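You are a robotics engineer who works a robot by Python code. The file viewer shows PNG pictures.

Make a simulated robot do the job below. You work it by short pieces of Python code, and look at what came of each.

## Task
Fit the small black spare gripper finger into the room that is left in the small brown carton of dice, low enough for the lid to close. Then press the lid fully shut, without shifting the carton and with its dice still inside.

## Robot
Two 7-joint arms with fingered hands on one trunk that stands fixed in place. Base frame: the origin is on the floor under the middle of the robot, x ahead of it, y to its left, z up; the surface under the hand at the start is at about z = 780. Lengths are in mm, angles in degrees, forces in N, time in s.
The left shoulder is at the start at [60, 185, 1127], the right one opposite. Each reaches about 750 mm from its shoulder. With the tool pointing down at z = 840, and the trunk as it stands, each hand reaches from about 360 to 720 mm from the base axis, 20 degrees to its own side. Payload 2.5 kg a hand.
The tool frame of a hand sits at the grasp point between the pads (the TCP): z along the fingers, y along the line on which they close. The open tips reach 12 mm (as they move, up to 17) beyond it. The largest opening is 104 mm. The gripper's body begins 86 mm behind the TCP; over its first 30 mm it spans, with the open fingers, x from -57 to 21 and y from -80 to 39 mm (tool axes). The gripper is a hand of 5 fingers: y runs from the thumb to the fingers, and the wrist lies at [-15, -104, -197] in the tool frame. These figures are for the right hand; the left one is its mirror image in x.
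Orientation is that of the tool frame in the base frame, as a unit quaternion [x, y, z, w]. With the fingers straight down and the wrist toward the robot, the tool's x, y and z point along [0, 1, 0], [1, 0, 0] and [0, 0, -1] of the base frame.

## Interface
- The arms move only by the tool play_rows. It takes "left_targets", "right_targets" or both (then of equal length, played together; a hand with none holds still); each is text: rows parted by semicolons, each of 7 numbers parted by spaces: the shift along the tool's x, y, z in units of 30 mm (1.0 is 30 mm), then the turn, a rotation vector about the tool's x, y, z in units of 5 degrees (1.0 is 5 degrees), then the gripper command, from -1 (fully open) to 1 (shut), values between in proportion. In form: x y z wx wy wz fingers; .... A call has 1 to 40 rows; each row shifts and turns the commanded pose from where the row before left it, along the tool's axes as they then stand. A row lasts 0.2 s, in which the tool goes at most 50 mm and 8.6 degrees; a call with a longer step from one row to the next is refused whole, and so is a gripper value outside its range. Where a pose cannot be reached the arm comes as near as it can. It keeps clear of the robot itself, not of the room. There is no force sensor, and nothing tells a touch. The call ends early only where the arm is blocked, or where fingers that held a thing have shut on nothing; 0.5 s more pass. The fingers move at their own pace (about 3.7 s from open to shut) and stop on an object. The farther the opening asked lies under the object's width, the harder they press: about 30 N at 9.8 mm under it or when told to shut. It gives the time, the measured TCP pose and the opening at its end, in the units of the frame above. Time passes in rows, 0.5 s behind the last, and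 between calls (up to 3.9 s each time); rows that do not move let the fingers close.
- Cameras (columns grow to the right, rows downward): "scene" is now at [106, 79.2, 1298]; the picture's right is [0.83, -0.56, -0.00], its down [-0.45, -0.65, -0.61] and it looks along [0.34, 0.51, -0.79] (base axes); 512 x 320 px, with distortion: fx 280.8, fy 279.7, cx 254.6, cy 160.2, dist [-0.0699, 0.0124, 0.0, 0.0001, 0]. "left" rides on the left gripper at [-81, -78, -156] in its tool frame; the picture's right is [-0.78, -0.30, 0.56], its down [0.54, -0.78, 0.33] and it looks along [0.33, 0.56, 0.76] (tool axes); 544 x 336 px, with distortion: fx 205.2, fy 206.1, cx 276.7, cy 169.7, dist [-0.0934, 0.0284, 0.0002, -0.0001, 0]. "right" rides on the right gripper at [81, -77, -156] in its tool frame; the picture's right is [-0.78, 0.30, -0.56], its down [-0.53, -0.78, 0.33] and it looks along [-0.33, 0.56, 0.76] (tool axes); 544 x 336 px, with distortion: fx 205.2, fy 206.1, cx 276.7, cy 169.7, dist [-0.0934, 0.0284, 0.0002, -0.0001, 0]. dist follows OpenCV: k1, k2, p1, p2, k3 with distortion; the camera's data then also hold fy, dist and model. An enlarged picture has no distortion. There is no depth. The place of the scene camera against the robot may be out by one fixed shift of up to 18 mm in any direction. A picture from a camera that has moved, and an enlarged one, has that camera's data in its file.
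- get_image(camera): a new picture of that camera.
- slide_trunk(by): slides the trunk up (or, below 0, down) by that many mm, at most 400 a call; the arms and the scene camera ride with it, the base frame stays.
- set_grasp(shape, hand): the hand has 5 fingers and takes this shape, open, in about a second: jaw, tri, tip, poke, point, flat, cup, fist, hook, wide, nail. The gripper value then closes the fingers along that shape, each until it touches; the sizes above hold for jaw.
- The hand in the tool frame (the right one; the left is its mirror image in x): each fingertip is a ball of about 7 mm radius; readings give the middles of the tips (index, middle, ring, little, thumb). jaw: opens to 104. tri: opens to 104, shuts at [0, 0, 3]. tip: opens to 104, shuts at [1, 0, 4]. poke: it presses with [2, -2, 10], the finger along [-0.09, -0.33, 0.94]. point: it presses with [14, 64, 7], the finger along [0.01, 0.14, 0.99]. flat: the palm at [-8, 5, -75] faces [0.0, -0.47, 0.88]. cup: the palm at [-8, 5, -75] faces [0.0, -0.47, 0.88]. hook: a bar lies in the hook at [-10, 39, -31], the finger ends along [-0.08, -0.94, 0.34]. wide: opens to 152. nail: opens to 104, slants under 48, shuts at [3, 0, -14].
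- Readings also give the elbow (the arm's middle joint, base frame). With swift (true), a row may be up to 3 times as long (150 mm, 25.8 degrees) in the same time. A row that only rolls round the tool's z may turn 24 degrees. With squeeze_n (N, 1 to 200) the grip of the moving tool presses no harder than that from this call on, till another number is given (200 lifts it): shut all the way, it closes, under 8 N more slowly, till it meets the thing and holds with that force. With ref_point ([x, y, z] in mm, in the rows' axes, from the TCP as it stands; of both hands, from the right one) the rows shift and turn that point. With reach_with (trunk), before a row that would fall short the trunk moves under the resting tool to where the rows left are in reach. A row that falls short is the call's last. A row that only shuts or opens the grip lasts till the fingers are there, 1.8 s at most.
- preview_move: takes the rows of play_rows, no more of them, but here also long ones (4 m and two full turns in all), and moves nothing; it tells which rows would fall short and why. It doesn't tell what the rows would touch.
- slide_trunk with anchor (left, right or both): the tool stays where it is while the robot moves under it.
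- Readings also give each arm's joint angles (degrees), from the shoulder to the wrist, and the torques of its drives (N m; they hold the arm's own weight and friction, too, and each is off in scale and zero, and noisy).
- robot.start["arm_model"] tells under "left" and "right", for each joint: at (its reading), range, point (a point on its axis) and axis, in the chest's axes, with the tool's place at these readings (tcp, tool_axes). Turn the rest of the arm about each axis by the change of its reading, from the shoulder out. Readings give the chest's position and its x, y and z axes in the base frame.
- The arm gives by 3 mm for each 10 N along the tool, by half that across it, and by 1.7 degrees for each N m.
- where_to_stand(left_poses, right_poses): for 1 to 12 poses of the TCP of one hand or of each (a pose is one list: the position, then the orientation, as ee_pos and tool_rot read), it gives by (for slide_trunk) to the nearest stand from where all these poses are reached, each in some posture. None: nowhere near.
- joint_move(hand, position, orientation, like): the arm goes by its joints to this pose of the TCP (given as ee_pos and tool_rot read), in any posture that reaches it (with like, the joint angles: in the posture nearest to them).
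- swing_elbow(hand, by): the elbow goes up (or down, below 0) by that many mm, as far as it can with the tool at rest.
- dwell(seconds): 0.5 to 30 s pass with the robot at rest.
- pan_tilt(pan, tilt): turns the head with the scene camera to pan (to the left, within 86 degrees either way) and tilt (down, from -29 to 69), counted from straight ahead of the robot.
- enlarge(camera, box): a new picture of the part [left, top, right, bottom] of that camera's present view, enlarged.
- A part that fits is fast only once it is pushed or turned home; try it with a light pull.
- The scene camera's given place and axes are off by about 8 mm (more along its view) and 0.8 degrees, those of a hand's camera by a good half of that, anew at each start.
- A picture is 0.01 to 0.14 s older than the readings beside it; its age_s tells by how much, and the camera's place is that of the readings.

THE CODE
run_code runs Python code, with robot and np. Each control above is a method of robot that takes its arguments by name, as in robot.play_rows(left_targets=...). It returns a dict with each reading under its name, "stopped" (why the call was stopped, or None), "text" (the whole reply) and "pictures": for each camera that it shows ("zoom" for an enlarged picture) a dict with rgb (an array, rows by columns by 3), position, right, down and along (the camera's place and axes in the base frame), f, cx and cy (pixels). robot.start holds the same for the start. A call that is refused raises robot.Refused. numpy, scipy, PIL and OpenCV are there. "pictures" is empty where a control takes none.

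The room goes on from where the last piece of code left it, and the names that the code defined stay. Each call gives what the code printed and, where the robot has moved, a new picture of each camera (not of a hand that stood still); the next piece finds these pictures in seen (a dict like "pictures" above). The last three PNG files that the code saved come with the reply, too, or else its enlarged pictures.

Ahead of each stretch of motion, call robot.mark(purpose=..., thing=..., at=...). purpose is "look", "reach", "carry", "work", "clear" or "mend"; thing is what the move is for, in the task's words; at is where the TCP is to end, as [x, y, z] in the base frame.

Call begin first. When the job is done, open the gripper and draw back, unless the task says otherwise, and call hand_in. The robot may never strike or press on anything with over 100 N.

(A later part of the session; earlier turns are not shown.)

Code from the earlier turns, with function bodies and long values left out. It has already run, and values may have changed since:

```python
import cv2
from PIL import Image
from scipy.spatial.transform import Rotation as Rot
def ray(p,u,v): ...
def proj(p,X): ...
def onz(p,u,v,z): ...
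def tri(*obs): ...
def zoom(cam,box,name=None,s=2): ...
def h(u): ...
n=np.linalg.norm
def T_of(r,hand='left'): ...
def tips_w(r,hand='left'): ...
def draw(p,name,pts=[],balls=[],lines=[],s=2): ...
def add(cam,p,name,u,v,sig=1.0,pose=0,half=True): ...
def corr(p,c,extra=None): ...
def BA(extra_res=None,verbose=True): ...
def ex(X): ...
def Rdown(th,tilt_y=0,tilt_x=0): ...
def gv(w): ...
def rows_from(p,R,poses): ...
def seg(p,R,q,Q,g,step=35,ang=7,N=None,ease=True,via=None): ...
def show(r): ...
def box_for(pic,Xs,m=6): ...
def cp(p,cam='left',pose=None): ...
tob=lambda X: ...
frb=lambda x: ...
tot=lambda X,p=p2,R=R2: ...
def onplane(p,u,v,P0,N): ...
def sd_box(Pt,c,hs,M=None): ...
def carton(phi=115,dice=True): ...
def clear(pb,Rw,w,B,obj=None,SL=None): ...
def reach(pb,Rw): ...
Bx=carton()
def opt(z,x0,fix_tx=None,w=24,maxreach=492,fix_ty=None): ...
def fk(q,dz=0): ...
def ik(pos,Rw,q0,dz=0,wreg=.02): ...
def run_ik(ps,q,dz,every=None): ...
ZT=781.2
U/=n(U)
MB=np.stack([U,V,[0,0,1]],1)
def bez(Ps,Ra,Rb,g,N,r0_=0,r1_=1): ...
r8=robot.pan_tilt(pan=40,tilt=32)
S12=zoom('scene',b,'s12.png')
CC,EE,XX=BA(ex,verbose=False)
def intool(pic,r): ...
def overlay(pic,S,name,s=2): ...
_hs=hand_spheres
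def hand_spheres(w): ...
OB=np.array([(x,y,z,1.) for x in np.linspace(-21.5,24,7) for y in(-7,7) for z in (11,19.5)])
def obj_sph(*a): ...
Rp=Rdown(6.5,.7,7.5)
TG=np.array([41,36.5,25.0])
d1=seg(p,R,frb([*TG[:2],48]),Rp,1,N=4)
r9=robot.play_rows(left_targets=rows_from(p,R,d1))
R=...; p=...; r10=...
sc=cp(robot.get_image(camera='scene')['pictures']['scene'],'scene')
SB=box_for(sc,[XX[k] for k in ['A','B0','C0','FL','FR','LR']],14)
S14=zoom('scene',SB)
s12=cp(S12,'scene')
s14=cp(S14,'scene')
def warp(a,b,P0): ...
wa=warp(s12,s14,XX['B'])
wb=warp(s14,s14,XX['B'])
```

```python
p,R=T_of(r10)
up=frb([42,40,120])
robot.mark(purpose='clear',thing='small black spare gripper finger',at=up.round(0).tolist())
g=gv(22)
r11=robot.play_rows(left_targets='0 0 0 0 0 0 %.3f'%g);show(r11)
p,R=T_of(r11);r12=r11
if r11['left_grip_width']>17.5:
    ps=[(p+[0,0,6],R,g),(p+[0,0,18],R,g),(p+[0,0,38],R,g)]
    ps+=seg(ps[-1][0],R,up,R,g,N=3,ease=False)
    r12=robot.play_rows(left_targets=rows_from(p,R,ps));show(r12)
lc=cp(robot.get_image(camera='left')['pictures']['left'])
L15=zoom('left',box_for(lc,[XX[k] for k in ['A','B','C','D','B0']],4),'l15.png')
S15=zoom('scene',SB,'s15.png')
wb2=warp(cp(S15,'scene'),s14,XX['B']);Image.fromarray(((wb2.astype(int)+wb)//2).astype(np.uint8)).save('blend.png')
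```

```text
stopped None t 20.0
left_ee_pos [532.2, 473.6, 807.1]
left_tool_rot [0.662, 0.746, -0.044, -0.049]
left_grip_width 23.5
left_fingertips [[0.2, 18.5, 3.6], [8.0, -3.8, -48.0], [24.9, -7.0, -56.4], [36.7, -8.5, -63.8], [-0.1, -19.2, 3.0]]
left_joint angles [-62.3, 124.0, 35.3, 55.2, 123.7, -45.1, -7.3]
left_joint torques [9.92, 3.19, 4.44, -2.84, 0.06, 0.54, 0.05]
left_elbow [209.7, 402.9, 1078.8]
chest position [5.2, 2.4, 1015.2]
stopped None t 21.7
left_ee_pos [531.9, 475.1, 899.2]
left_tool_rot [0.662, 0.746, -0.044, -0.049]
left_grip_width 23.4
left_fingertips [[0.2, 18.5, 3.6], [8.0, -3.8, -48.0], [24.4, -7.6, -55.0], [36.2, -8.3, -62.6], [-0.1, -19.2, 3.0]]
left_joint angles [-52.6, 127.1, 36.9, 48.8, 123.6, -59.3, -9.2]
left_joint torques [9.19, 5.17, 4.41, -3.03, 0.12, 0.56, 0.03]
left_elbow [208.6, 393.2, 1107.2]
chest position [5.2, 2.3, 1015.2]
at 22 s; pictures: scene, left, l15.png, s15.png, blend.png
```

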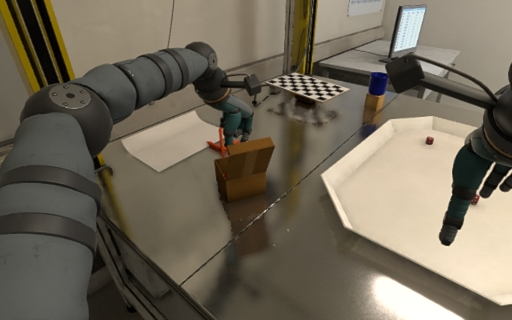

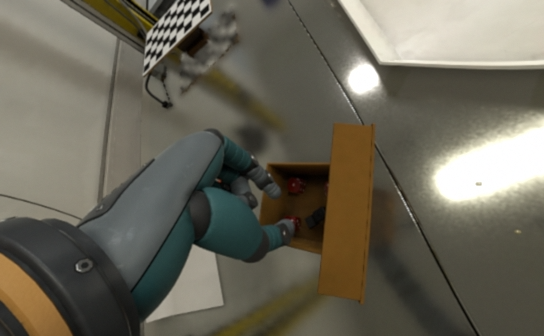

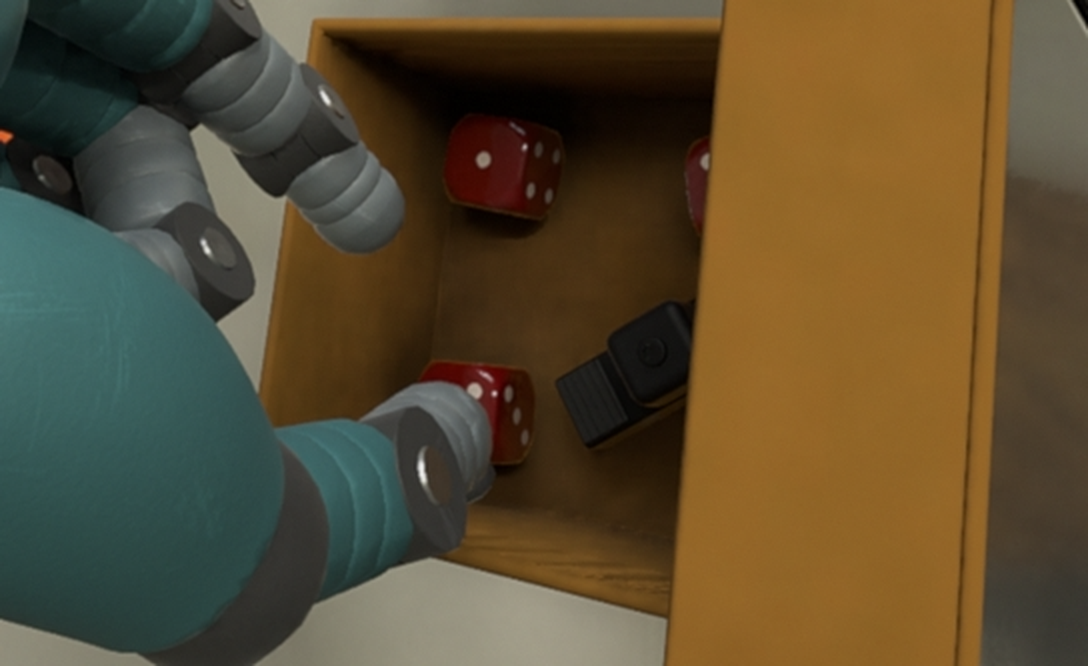

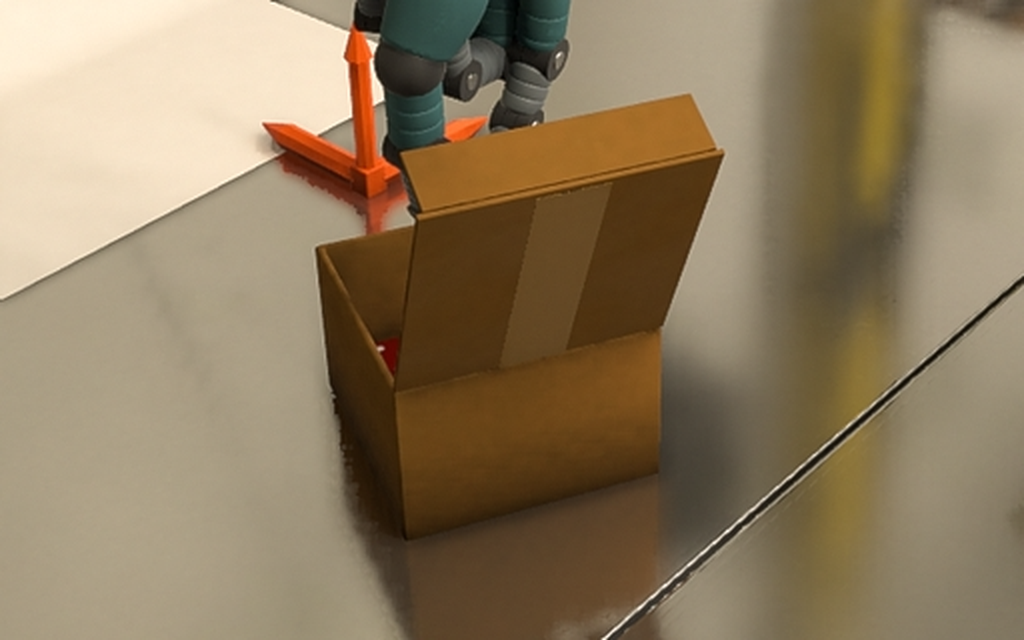

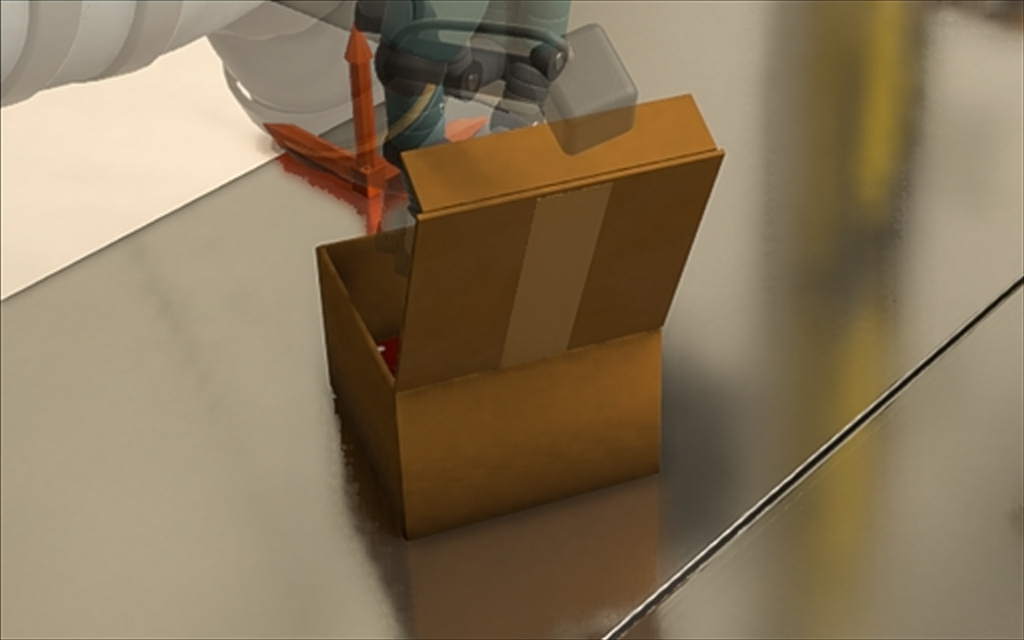

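```python
print('knob',tob(onz(cp(L15),h(652),h(350),ZT+27)))
TIP=np.array([-14,63,0.])
def point_spheres(tip=TIP,th=(5,-10,-10)):
    S,lab=hand_spheres(36);keep=[i for i,l in enumerate(lab) if not l.startswith('ix')]
    S=list(S[keep]);lab=[lab[i] for i in keep]
    c=[(*tip,7),(-13,61,-17,9.5),(-11,52,-41,11),(-8,29.5,-77,11.5)]
    for j,(s,e) in enumerate(zip(c[:-1],c[1:])):
        for t in np.linspace(0,1,9): S.append(np.array(s)*(1-t)+np.array(e)*t);lab.append('ix%d'%j if (j or t) else 'TIP')
    return np.array(S),lab
PS=point_spheres()
def Rl(al,th=45): return Rot.from_rotvec(U*np.radians(al)).as_matrix()@Rdown(th)
def lidpose(phi,r,al,u=48.5,off=7,th=45):
    f=np.radians(phi);c=np.array([u,.5+r*np.cos(f)-off*np.sin(f),64.5+r*np.sin(f)+off*np.cos(f)]);Q=Rl(al,th)
    return frb(c)-Q@TIP,Q,-1
print((MB.T@Rl(25))[:,2])
def arc(phi): return lidpose(phi,np.interp(phi,[0,60,115],[86,87,93]),np.interp(phi,[0,115],[0,26]))
p,R=T_of(r12)
pre=lidpose(124,93,26)
go=bez([p,p+[0,0,135],pre[0]+MB@[0,-35,120],pre[0]+MB@[0,-30,5],pre[0]],R,pre[1],-1,13,.05,.9)
prev=p;pR=R
for a,Q,g in [(p,R,0)]+go:
    c=clear(tob(a),Q,14,Bx,None,PS);k=min(c,key=lambda k:c[k][0]);print(tob(a).round(0),tob(a+Q@TIP).round(0),round(n(a-prev)),round(np.degrees(Rot.from_matrix(pR.T@Q).magnitude()),1),k,c[k]);prev=a;pR=Q
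sw=[arc(f) for f in np.linspace(115,0,13)]
for f,(a,Q,g) in zip(np.linspace(115,0,13),sw):
    idx=[i for i,l in enumerate(PS[1]) if l not in('TIP','ix0')]
    c=clear(tob(a),Q,14,carton(f),None,(PS[0][idx],[PS[1][i] for i in idx]));k=min(c,key=lambda k:c[k][0]);print(round(f),k,c[k])
print(robot.preview_move(left_targets=rows_from(p,R,go+sw))['text'])
```

```text
knob [41.72768511 34.18522779 27.        ]
[-1.70695306e-17  4.22618262e-01 -9.06307787e-01]
[ 41.  39. 118.] [100.  63. 110.] 0 0.0 flap (np.float64(29.1), 'th1')
[ 41.  39. 129.] [100.  63. 120.] 11 0.0 flap (np.float64(29.4), 'th1')
[ 40.  36. 145.] [ 99.  62. 138.] 16 2.6 flap (np.float64(26.2), 'th1')
[ 39.  29. 164.] [ 96.  59. 159.] 21 4.3 flap (np.float64(21.3), 'th0')
[ 37.  15. 183.] [ 93.  49. 182.] 24 5.0 flap (np.float64(15.1), 'th0')
[ 35.  -6. 198.] [ 87.  31. 201.] 26 5.5 flap (np.float64(17.2), 'th0')
[ 31. -33. 205.] [ 81.   8. 211.] 28 5.8 lid (np.float64(32.0), 'th0')
[ 27. -61. 203.] [ 73. -17. 213.] 28 5.9 flap (np.float64(37.5), 'TIP')
[ 23. -87. 192.] [ 66. -40. 206.] 28 5.8 flap (np.float64(34.7), 'TIP')
[  20. -106.  175.] [ 59. -58. 193.] 26 5.5 lid (np.float64(29.1), 'TIP')
[  18. -118.  154.] [ 53. -69. 176.] 24 5.0 lid (np.float64(22.2), 'TIP')
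[  17. -121.  134.] [ 49. -71. 159.] 20 4.0 lid (np.float64(19.5), 'TIP')
[  16. -116.  119.] [ 49. -66. 143.] 16 0.0 lid (np.float64(19.2), 'ix0')
[  16. -108.  113.] [ 49. -57. 138.] 10 0.0 lid (np.float64(13.5), 'ix0')
115 lid (np.float64(0.2), 'ix1')
105 lid (np.float64(1.6), 'ix1')
96 lid (np.float64(3.3), 'ix1')
86 lid (np.float64(5.2), 'ix1')
77 lid (np.float64(7.1), 'ix1')
67 lid (np.float64(8.8), 'ix1')
58 lid (np.float64(10.3), 'ix1')
48 lid (np.float64(11.7), 'ix1')
38 lid (np.float64(12.8), 'ix1')
29 lid (np.float64(13.6), 'ix1')
19 lid (np.float64(14.2), 'ix1')
10 lid (np.float64(6.3), 'th0')
0 lid (np.float64(-4.0), 'th0')
every row is in reach
left fingertips at the last pose, as now bent (base frame): [[520.0, 491.0, 849.0], [499.0, 481.0, 901.0], [485.0, 491.0, 908.0], [476.0, 498.0, 915.0], [494.0, 465.0, 850.0]]
at 22 s; pictures: scene
```

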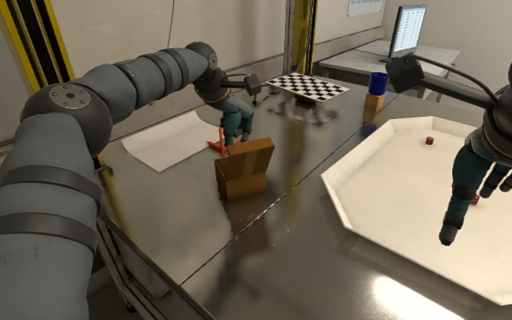

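```python
robot.mark(purpose='reach',thing='lid of the small brown carton',at=lidpose(122,93,32)[0].round(0).tolist())
r13=robot.set_grasp(shape='point',hand='left');show(r13)
L16=zoom('left',[170,115,330,285],'l16.png')
S16=zoom('scene',[190,85,300,165],'s16.png')
```

```text
stopped None t 23.3
left_ee_pos [532.0, 475.1, 899.1]
left_tool_rot [0.662, 0.746, -0.043, -0.05]
left_grip_width 0.0
left_fingertips [[-13.9, 65.9, -1.7], [10.3, -8.0, -52.4], [24.9, -9.8, -58.8], [36.9, -10.5, -61.0], [-19.4, 33.1, -26.9]]
left_joint angles [-52.6, 127.1, 36.9, 49.0, 123.6, -59.3, -9.1]
left_joint torques [9.52, 4.68, 4.33, -2.92, 0.12, 0.51, -0.01]
left_elbow [208.6, 393.2, 1107.2]
chest position [5.1, 2.3, 1015.2]
at 23 s; pictures: scene, left, l16.png, s16.png
```

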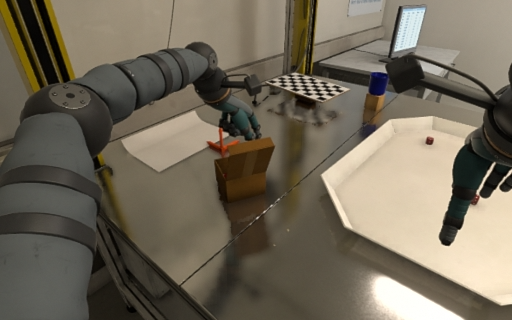

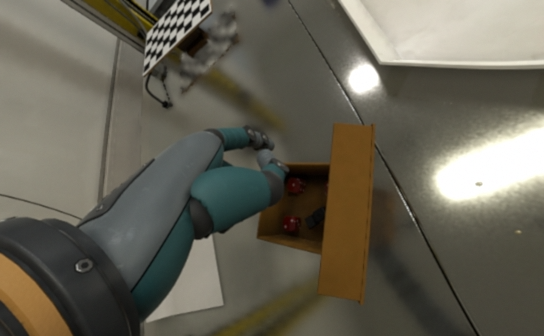

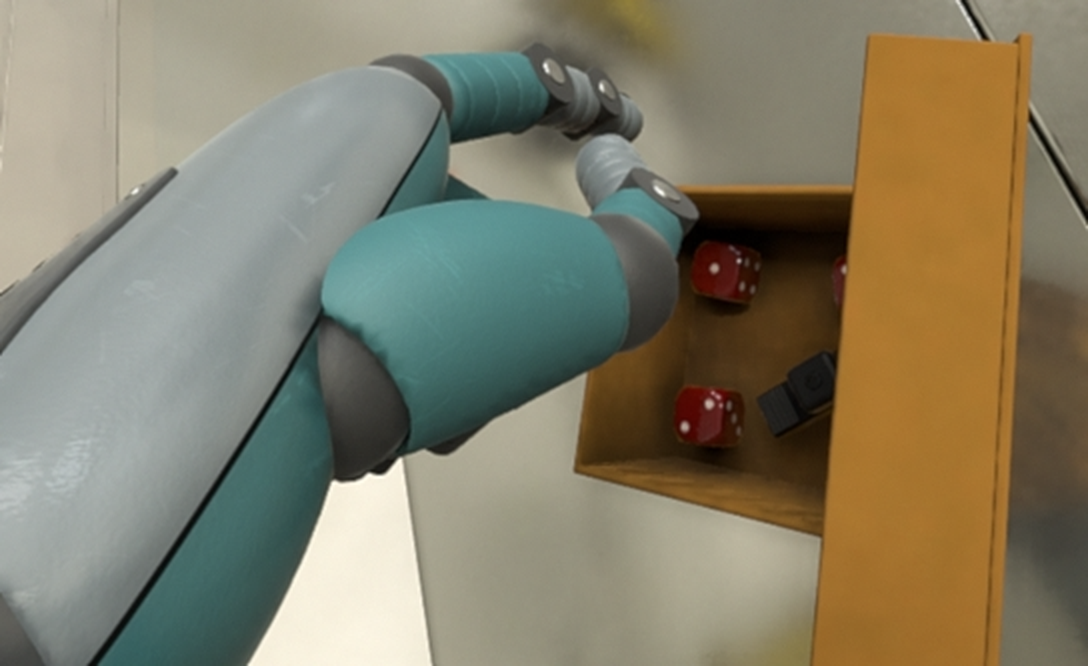

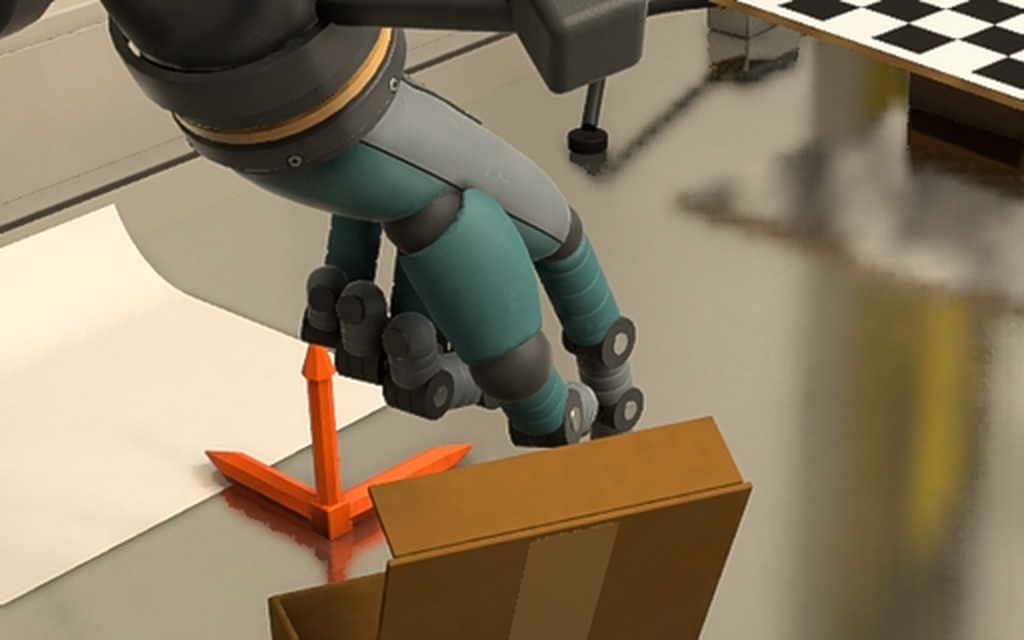

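```python
TIP=np.array([-13.9,65.,-1.])
def point_spheres():
    S,lab=hand_spheres(36);keep=[i for i,l in enumerate(lab) if l[:2] not in('ix','th')]
    S=list(S[keep]);lab=[lab[i] for i in keep]
    for nm,c in (('ix',[(*TIP,7),(-13,62.5,-18,9),(-11,53,-42,10.5),(-8,29.5,-77,11.5)]),('th',[(-19.4,33,-27,8),(-20,11,-27,10.5),(-17,-12,-50,12),(-13,-22,-72,17),(-8,-30,-95,14)])):
        for j,(s,e) in enumerate(zip(c[:-1],c[1:])):
            for t in np.linspace(0,1,9): S.append(np.array(s)*(1-t)+np.array(e)*t);lab.append(nm+str(j))
    return np.array(S),lab
PS=point_spheres()
def arc(phi): return lidpose(phi,np.interp(phi,[0,60,115],[86,87,93]),np.interp(phi,[0,115],[0,32]))
p,R=T_of(r13);pre=arc(122)
go=bez([p,p+[0,0,115],pre[0]+MB@[0,-35,120],pre[0]+MB@[0,-30,5],pre[0]],R,pre[1],-1,13,.0,.92)
prev=p;pR=R;mn=99
for a,Q,g in go:
    c=clear(tob(a),Q,14,Bx,None,PS);k=min(c,key=lambda k:c[k][0]);print(tob(a+Q@TIP).round(0),round(n(a-prev)),round(np.degrees(Rot.from_matrix(pR.T@Q).magnitude()),1),k,c[k]);prev=a;pR=Q;mn=min(mn,c[k][0])
W=PS[0][:,:3]@pre[1].T+pre[0];print('lowest',(W[:,2]-PS[0][:,3]).min(),'min y',(W[:,1]-PS[0][:,3]).min())
tx=robot.preview_move(left_targets=rows_from(p,R,go+[arc(f) for f in np.linspace(115,0,13)]))['text'];print(tx[:200])
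assert mn>8 and tx.startswith('every row')
r14=robot.play_rows(left_targets=rows_from(p,R,go));show(r14)
p,R=T_of(r14);print('tip',tob(tips_w(r14)[0]),tob(pre[0]+pre[1]@TIP))
assert r14['stopped'] is None and n(tips_w(r14)[0]-(pre[0]+pre[1]@TIP))<5
robot.mark(purpose='work',thing='lid of the small brown carton',at=arc(0)[0].round(0).tolist())
r15=robot.play_rows(left_targets=rows_from(p,R,[arc(f) for f in (118,115,112,109,105,101,98)]));show(r15)
print('tip',tob(tips_w(r15)[0]))
def check(name='s17.png'):
    Sx=zoom('scene',SB,name)
    w2=warp(cp(Sx,'scene'),s14,XX['B']);Image.fromarray(((w2.astype(int)+wb2)//2).astype(np.uint8)).save('blend.png');return Sx
S17=check()
```

```text
[101.  66. 122.] 10 2.2 flap (np.float64(30.5), 'th1')
[100.  65. 139.] 15 3.3 flap (np.float64(32.0), 'th1')
[ 97.  60. 159.] 19 4.3 flap (np.float64(32.9), 'th1')
[ 93.  49. 180.] 23 5.0 flap (np.float64(32.2), 'th0')
[ 87.  30. 196.] 25 5.5 flap (np.float64(36.2), 'th0')
[ 81.   8. 206.] 26 5.8 flap (np.float64(40.7), 'ix0')
[ 73. -16. 208.] 27 5.9 flap (np.float64(32.6), 'ix0')
[ 66. -39. 203.] 26 5.8 flap (np.float64(30.5), 'ix0')
[ 59. -56. 190.] 25 5.5 lid (np.float64(25.9), 'ix0')
[ 54. -66. 174.] 23 5.0 lid (np.float64(19.5), 'ix0')
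[ 50. -68. 158.] 19 4.3 lid (np.float64(16.9), 'ix0')
[ 49. -63. 145.] 15 0.9 lid (np.float64(16.1), 'ix0')
[ 49. -55. 140.] 10 0.0 lid (np.float64(10.8), 'ix0')
lowest 904.1296052955126 min y 153.06109898787886
every row is in reach
left fingertips at the last pose, as now bent (base frame): [[563.0, 514.0, 855.0], [493.0, 478.0, 905.0], [481.0, 487.0, 912.0], [472.0, 495.0, 914.0], [543.0, 487.0, 880.0]]
stopped None t 26.9
left_ee_pos [444.9, 361.0, 890.3]
left_tool_rot [0.367, 0.888, 0.275, 0.023]
left_grip_width 96.0
left_fingertips [[-13.7, 62.4, -0.1], [10.3, -7.6, -57.1], [25.0, -9.4, -63.7], [36.8, -10.3, -67.2], [-18.4, 31.2, -27.1]]
left_joint angles [-35.9, 133.5, 21.7, 130.2, 43.8, -90.3, 121.2]
left_joint torques [7.67, 2.93, 3.94, -2.06, -0.82, -0.7, 0.02]
left_elbow [188.3, 377.2, 1160.0]
chest position [2.5, 0.7, 1017.2]
tip [ 48.15994217 -55.27519223 138.52661582] [ 48.5        -54.71882825 139.65903809]
stopped None t 28.7
left_ee_pos [459.0, 387.8, 906.5]
left_tool_rot [0.375, 0.897, 0.232, 0.021]
left_grip_width 96.0
left_fingertips [[-13.7, 62.4, -0.1], [10.3, -7.6, -57.1], [25.0, -9.4, -63.7], [36.8, -10.3, -67.2], [-18.4, 31.2, -27.1]]
left_joint angles [-27.9, 127.0, 18.9, 123.7, 46.9, -80.8, 108.5]
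left_joint torques [7.35, 4.28, 4.84, -2.56, -0.81, -0.46, 0.01]
left_elbow [156.3, 400.2, 1155.7]
chest position [2.5, 1.0, 1017.2]
tip [ 48.57354343 -22.83041003 150.4882292 ]
at 29 s; pictures: scene, left, s17.png, blend.png
```

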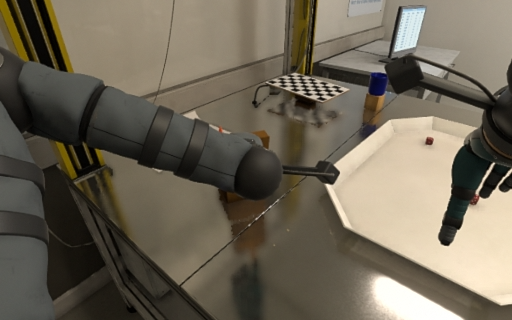

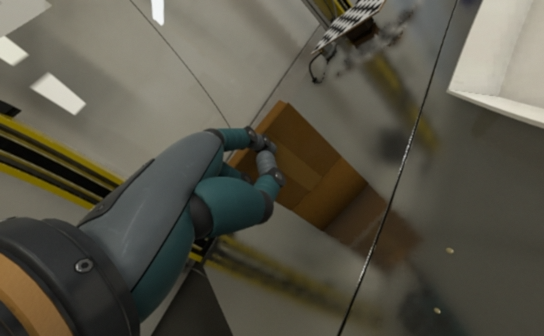

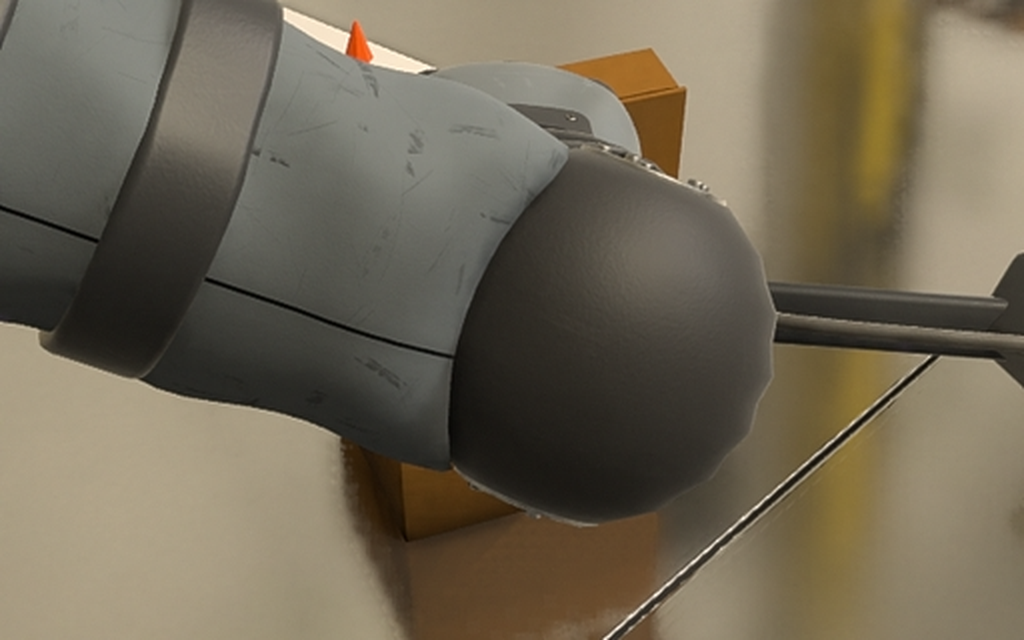

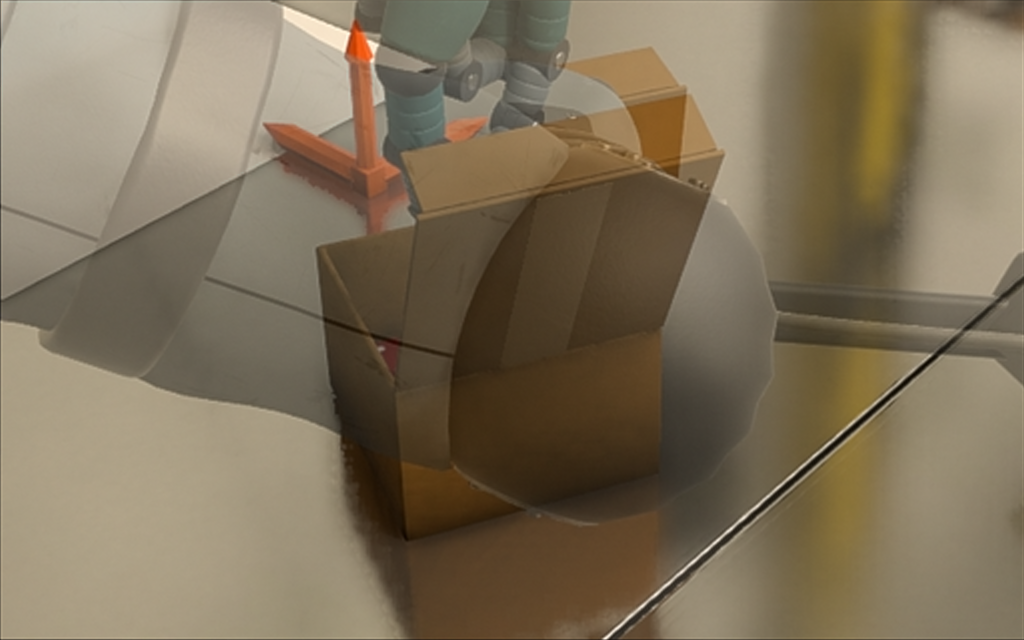

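```python
TIP=np.array(r15['left_fingertips'][0]);p,R=T_of(r15)
r16=robot.play_rows(left_targets=rows_from(p,R,[arc(f) for f in (95,90,84,77,70,63,56,49,42,36,30,25,21)]));show(r16)
print('tip',tob(tips_w(r16)[0]),tob(arc(21)[0]+arc(21)[1]@TIP))
S18=check('s18.png')
lc=cp(robot.get_image(camera='left')['pictures']['left'])
L17=zoom('left',box_for(lc,[XX[k] for k in ['A','B','C','D','B0','C0']]+[frb([97,100,105])],14),'l17.png')
```

```text
stopped None t 31.6
left_ee_pos [504.3, 472.9, 877.2]
left_tool_rot [0.381, 0.923, 0.055, 0.006]
left_grip_width 96.0
left_fingertips [[-13.7, 62.4, -0.1], [10.3, -7.6, -57.1], [25.0, -9.4, -63.7], [36.8, -10.3, -67.2], [-18.4, 31.2, -27.1]]
left_joint angles [-34.8, 120.7, 21.5, 88.4, 72.7, -56.4, 73.1]
left_joint torques [8.62, 5.76, 4.96, -2.46, -0.73, 0.14, 0.11]
left_elbow [157.9, 412.1, 1123.5]
chest position [4.0, 2.9, 1015.6]
tip [ 48.70522291  79.56428427 102.29679108] [ 48.5         78.60609418 101.98013543]
at 32 s; pictures: scene, left, s18.png, blend.png, l17.png
```

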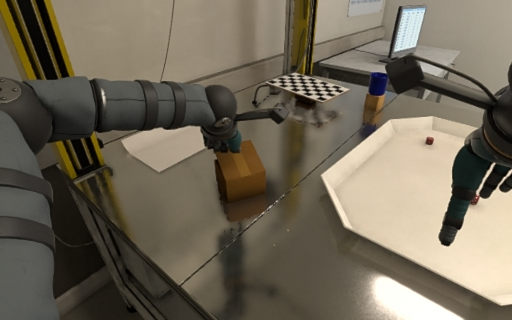

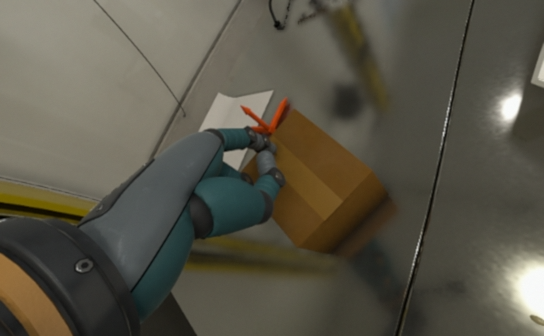

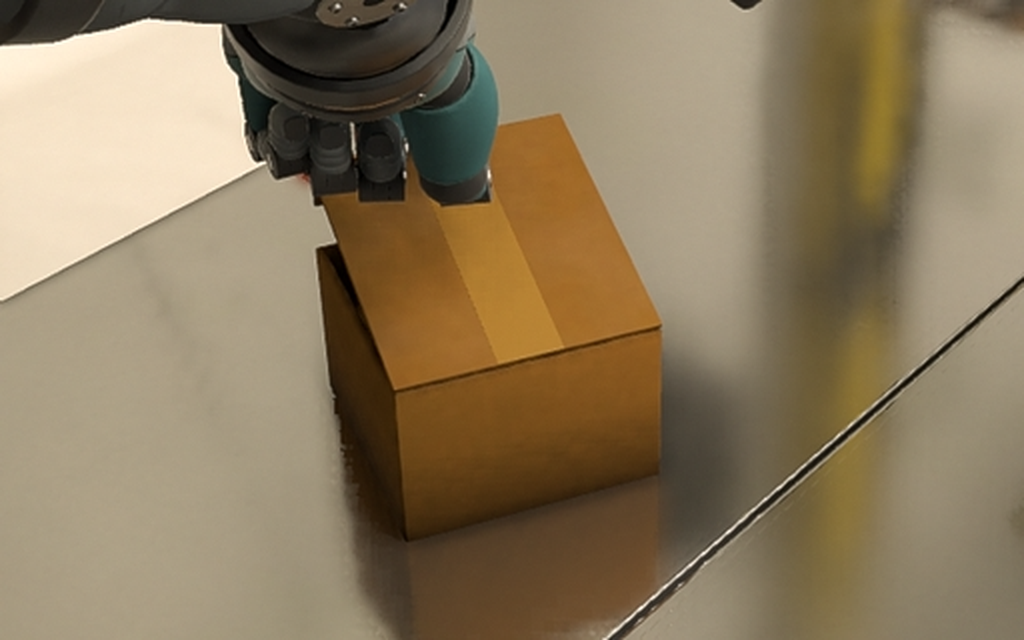

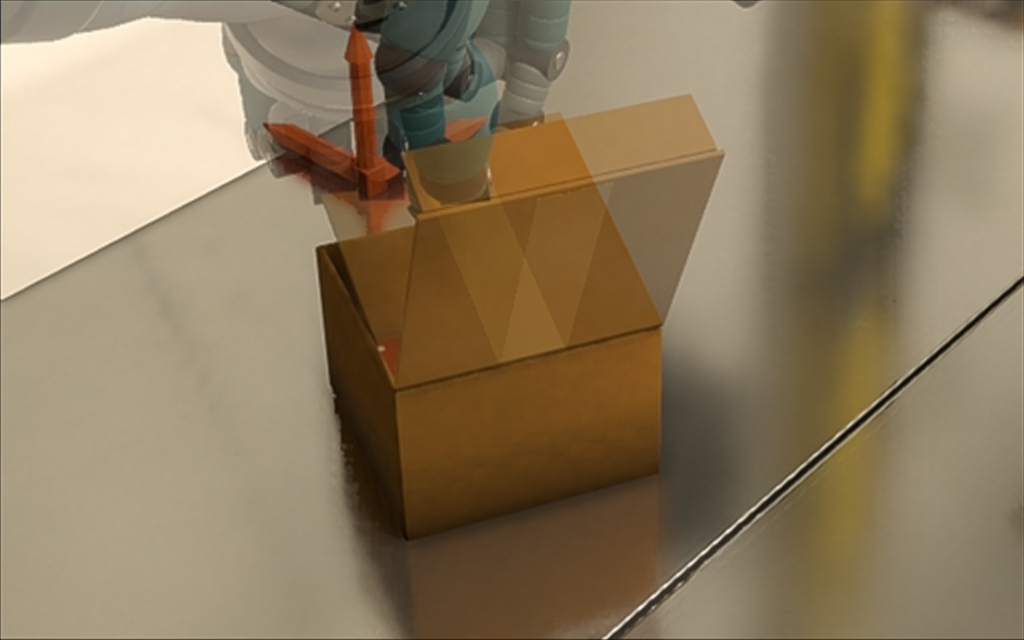

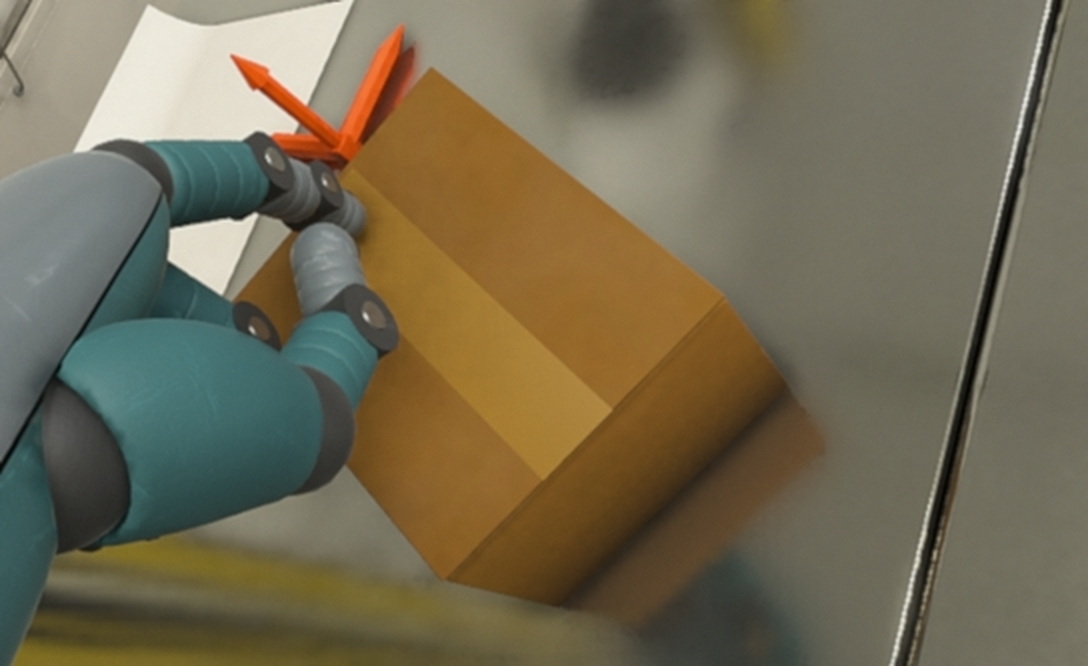

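```python
p,R=T_of(r16)
ps=[arc(f) for f in (17,13,10,7,4.5,2.5,1)]+[lidpose(0,86,0,off=6)]
ps.append(ps[-1])
r17=robot.play_rows(left_targets=rows_from(p,R,ps));show(r17)
print('tip',tob(tips_w(r17)[0]),tob(ps[-1][0]+ps[-1][1]@TIP),'tcp err',T_of(r17)[0]-ps[-1][0])
S19=check('s19.png')
S20=zoom('scene',[210,153,245,186],'s20.png')
```

```text
stopped None t 33.8
left_ee_pos [506.9, 478.2, 854.0]
left_tool_rot [0.382, 0.924, -0.003, 0.001]
left_grip_width 96.0
left_fingertips [[-14.1, 63.0, 0.1], [10.3, -7.6, -57.1], [25.0, -9.4, -63.7], [36.8, -10.3, -67.2], [-18.4, 31.2, -27.1]]
left_joint angles [-41.4, 120.6, 24.4, 80.4, 82.6, -53.3, 64.6]
left_joint torques [7.6, 5.72, 4.54, -2.23, -0.48, 0.17, 0.08]
left_elbow [170.6, 415.3, 1112.8]
chest position [3.8, 2.7, 1015.7]
tip [49.17461412 86.23866957 72.45716558] [48.5 86.5 70.5] tcp err [-0.18390794 -0.75852379  2.4       ]
at 34 s; pictures: scene, left, s19.png, blend.png, s20.png
```

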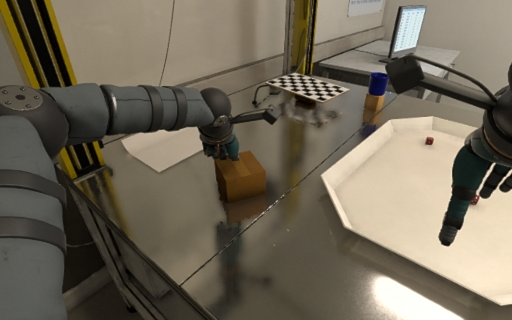

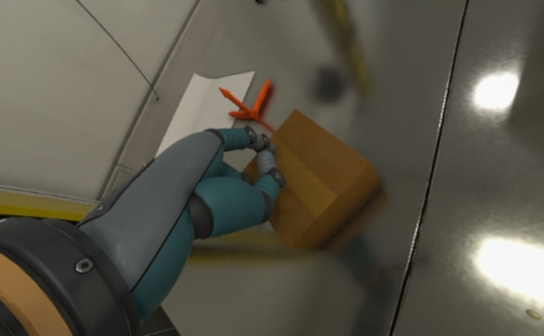

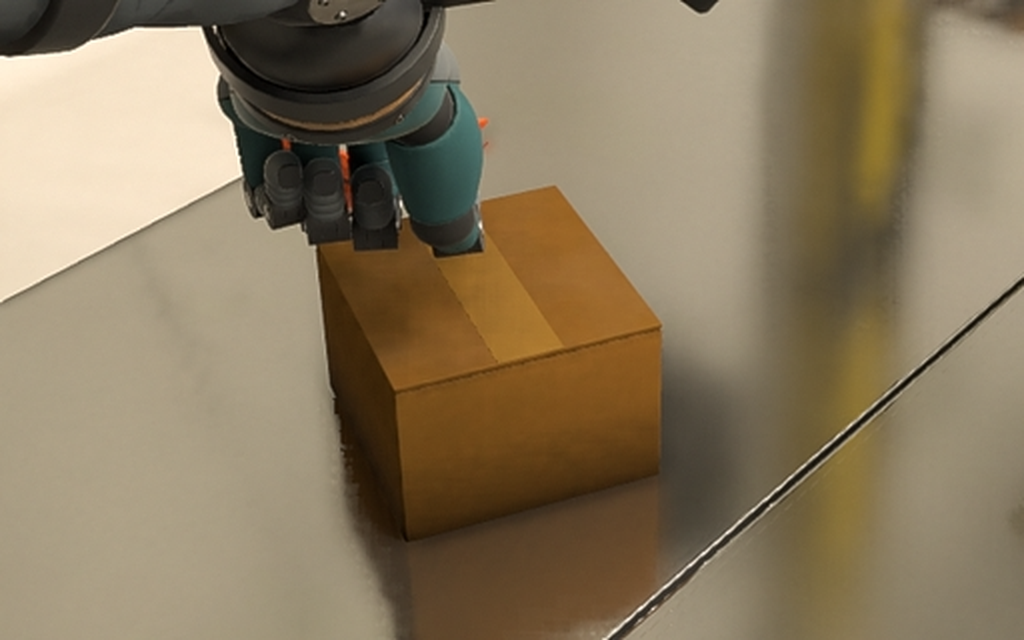

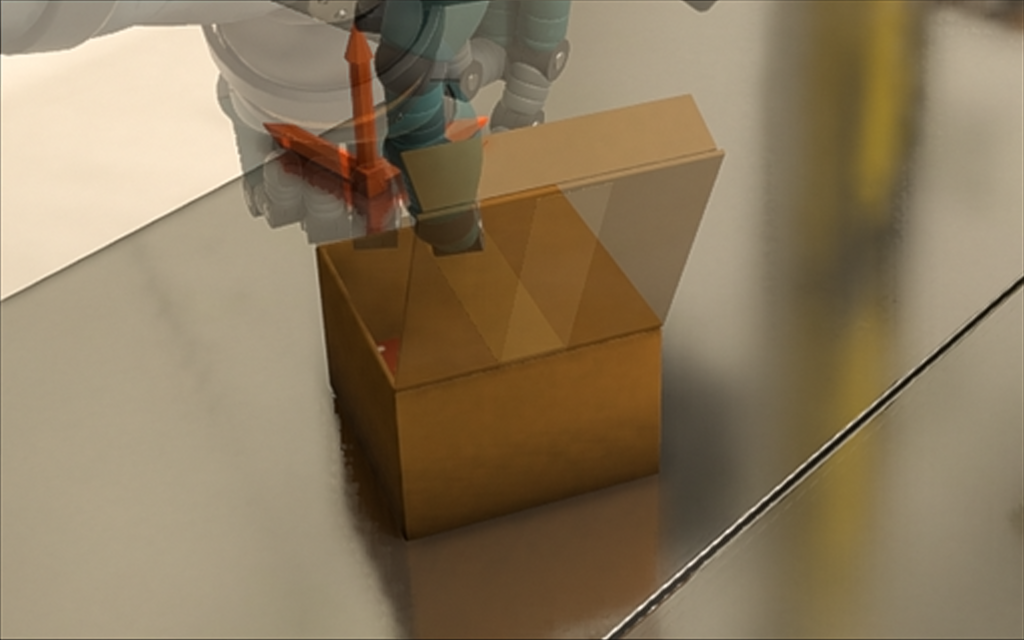

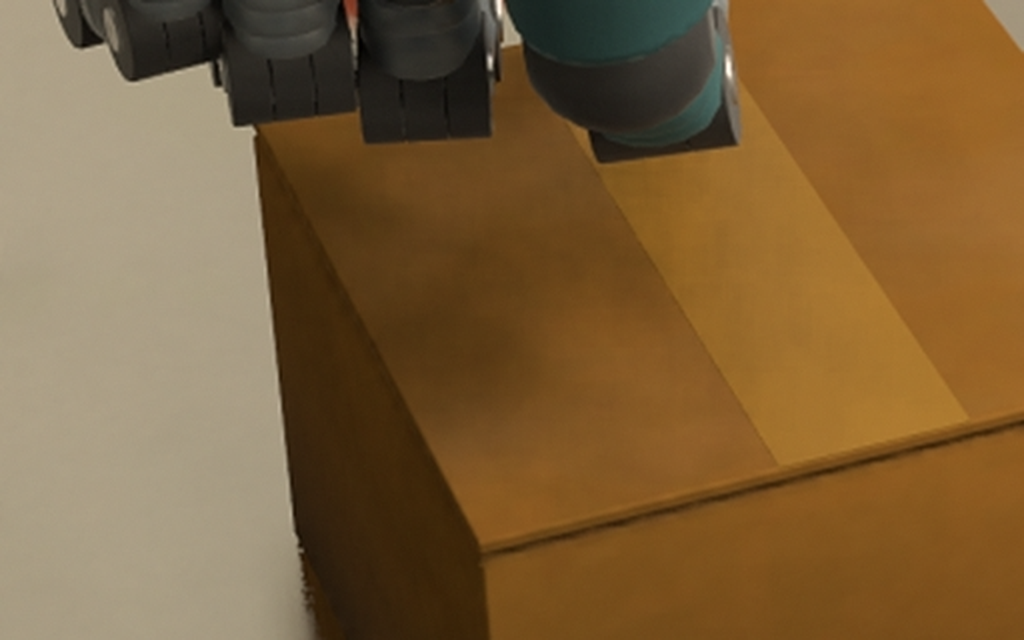

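```python
p,R=T_of(r17)
r18=robot.play_rows(left_targets=rows_from(p,R,[(p-[0,0,1.8],R,-1),(p-[0,0,3.5],R,-1)]));show(r18)
print('tip',tob(tips_w(r18)[0]))
S21=zoom('scene',SB,'s21.png')
w1=warp(cp(S19,'scene'),s14,XX['B']);w2=warp(cp(S21,'scene'),s14,XX['B']);Image.fromarray(((w2.astype(int)+w1)//2).astype(np.uint8)).save('blend.png')
S22=zoom('scene',[210,153,245,186],'s22.png')
```

```text
stopped None t 34.7
left_ee_pos [506.6, 478.8, 852.1]
left_tool_rot [0.381, 0.924, 0.001, 0.004]
left_grip_width 0.4
left_fingertips [[-12.7, 62.9, -0.2], [10.3, -7.6, -57.1], [25.0, -9.4, -63.7], [36.8, -10.3, -67.2], [-18.4, 31.2, -27.1]]
left_joint angles [-41.7, 120.6, 24.3, 80.5, 82.0, -52.6, 65.3]
left_joint torques [6.36, 4.21, 3.31, -2.17, -0.23, -0.03, 0.01]
left_elbow [171.9, 414.8, 1113.9]
chest position [2.6, 1.1, 1017.2]
tip [47.15592475 87.0077919  71.49256322]
at 35 s; pictures: scene, left, s21.png, blend.png, s22.png
```

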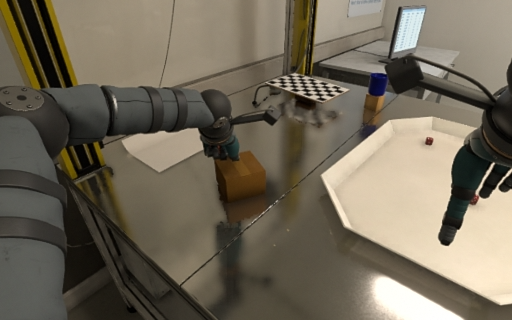

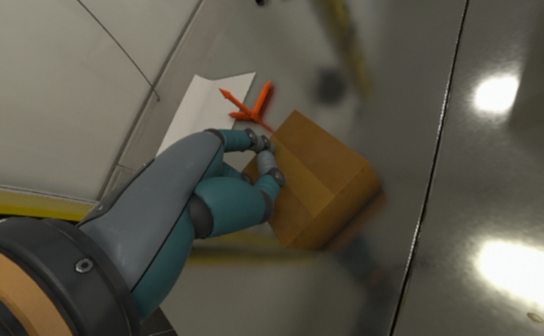

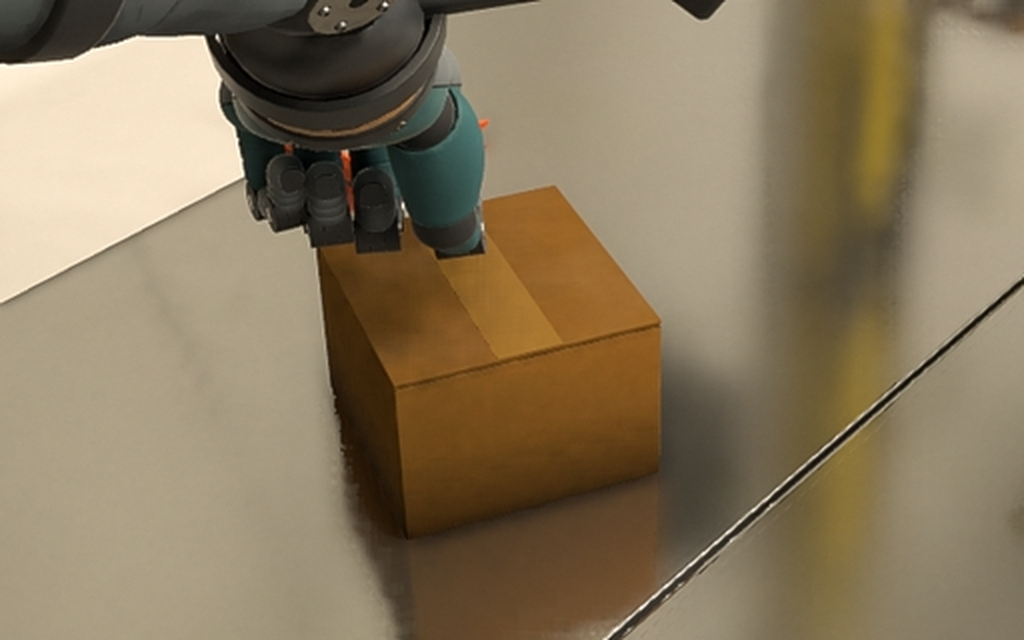

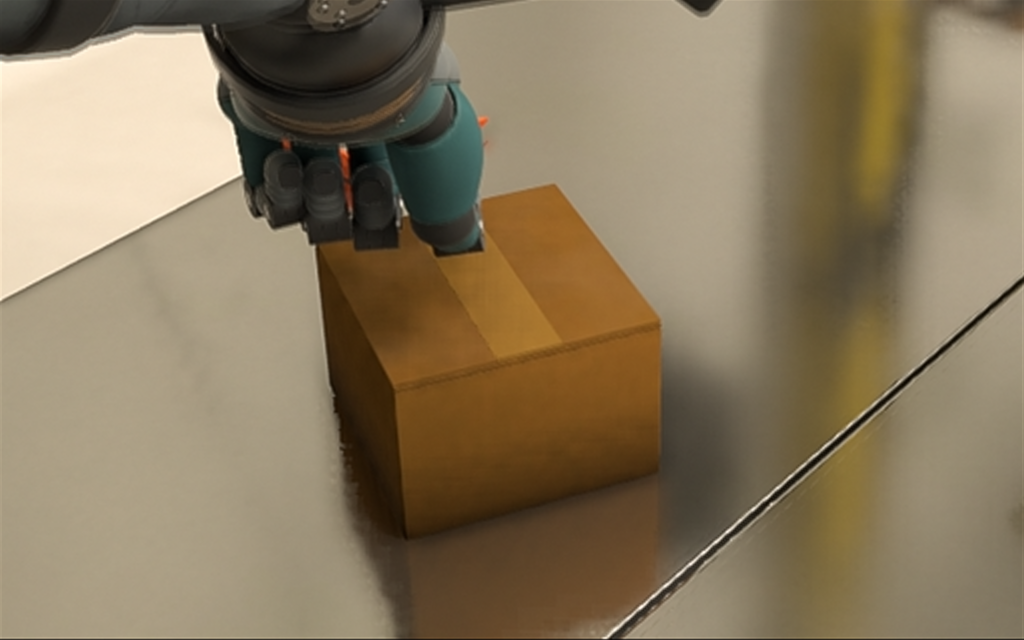

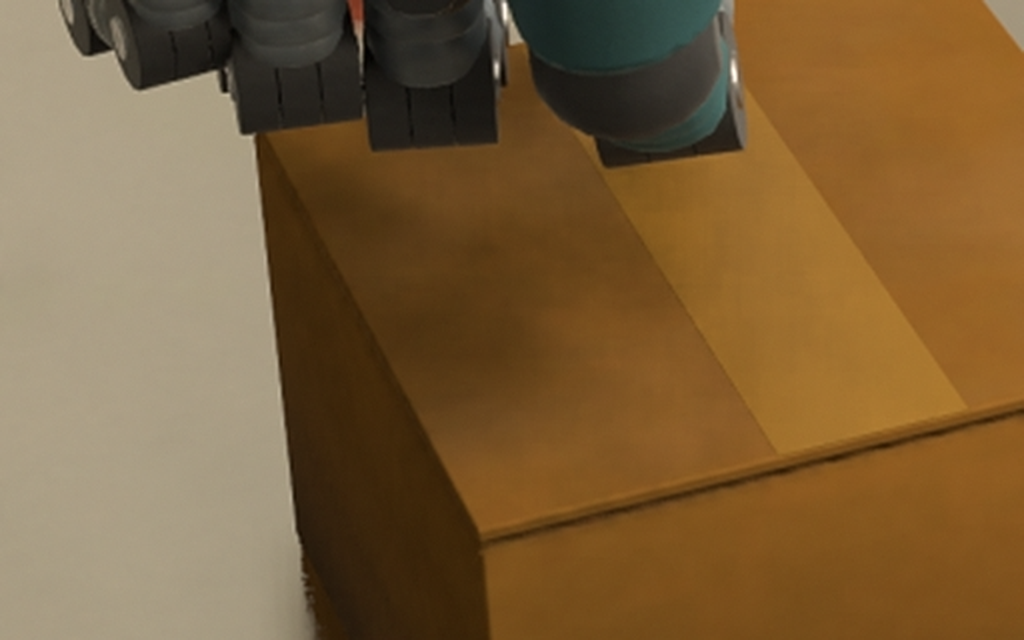

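```python
p,R=T_of(r18)
END=np.array([430,400,990.])
robot.mark(purpose='clear',thing='lid of the small brown carton',at=END.tolist())
r19=robot.play_rows(left_targets=rows_from(p,R,[(p+[0,0,5],R,-1),(p+[0,0,18],R,-1),(p+[-3,-3,42],R,-1)]));show(r19)
S23=check('s23.png')
S24=zoom('scene',[210,153,245,186],'s24.png')
```

```text
stopped None t 35.8
left_ee_pos [504.6, 477.3, 890.4]
left_tool_rot [0.382, 0.924, -0.005, 0.0]
left_grip_width 0.4
left_fingertips [[-13.6, 62.3, 0.4], [10.3, -7.6, -57.1], [25.0, -9.4, -63.7], [36.8, -10.3, -67.2], [-18.4, 31.2, -27.1]]
left_joint angles [-36.5, 121.3, 25.4, 79.5, 85.8, -58.5, 60.4]
left_joint torques [8.79, 6.08, 5.01, -2.25, -0.55, 0.22, 0.07]
left_elbow [161.6, 415.0, 1123.0]
chest position [4.3, 1.9, 1016.7]
at 36 s; pictures: scene, left, s23.png, blend.png, s24.png
```

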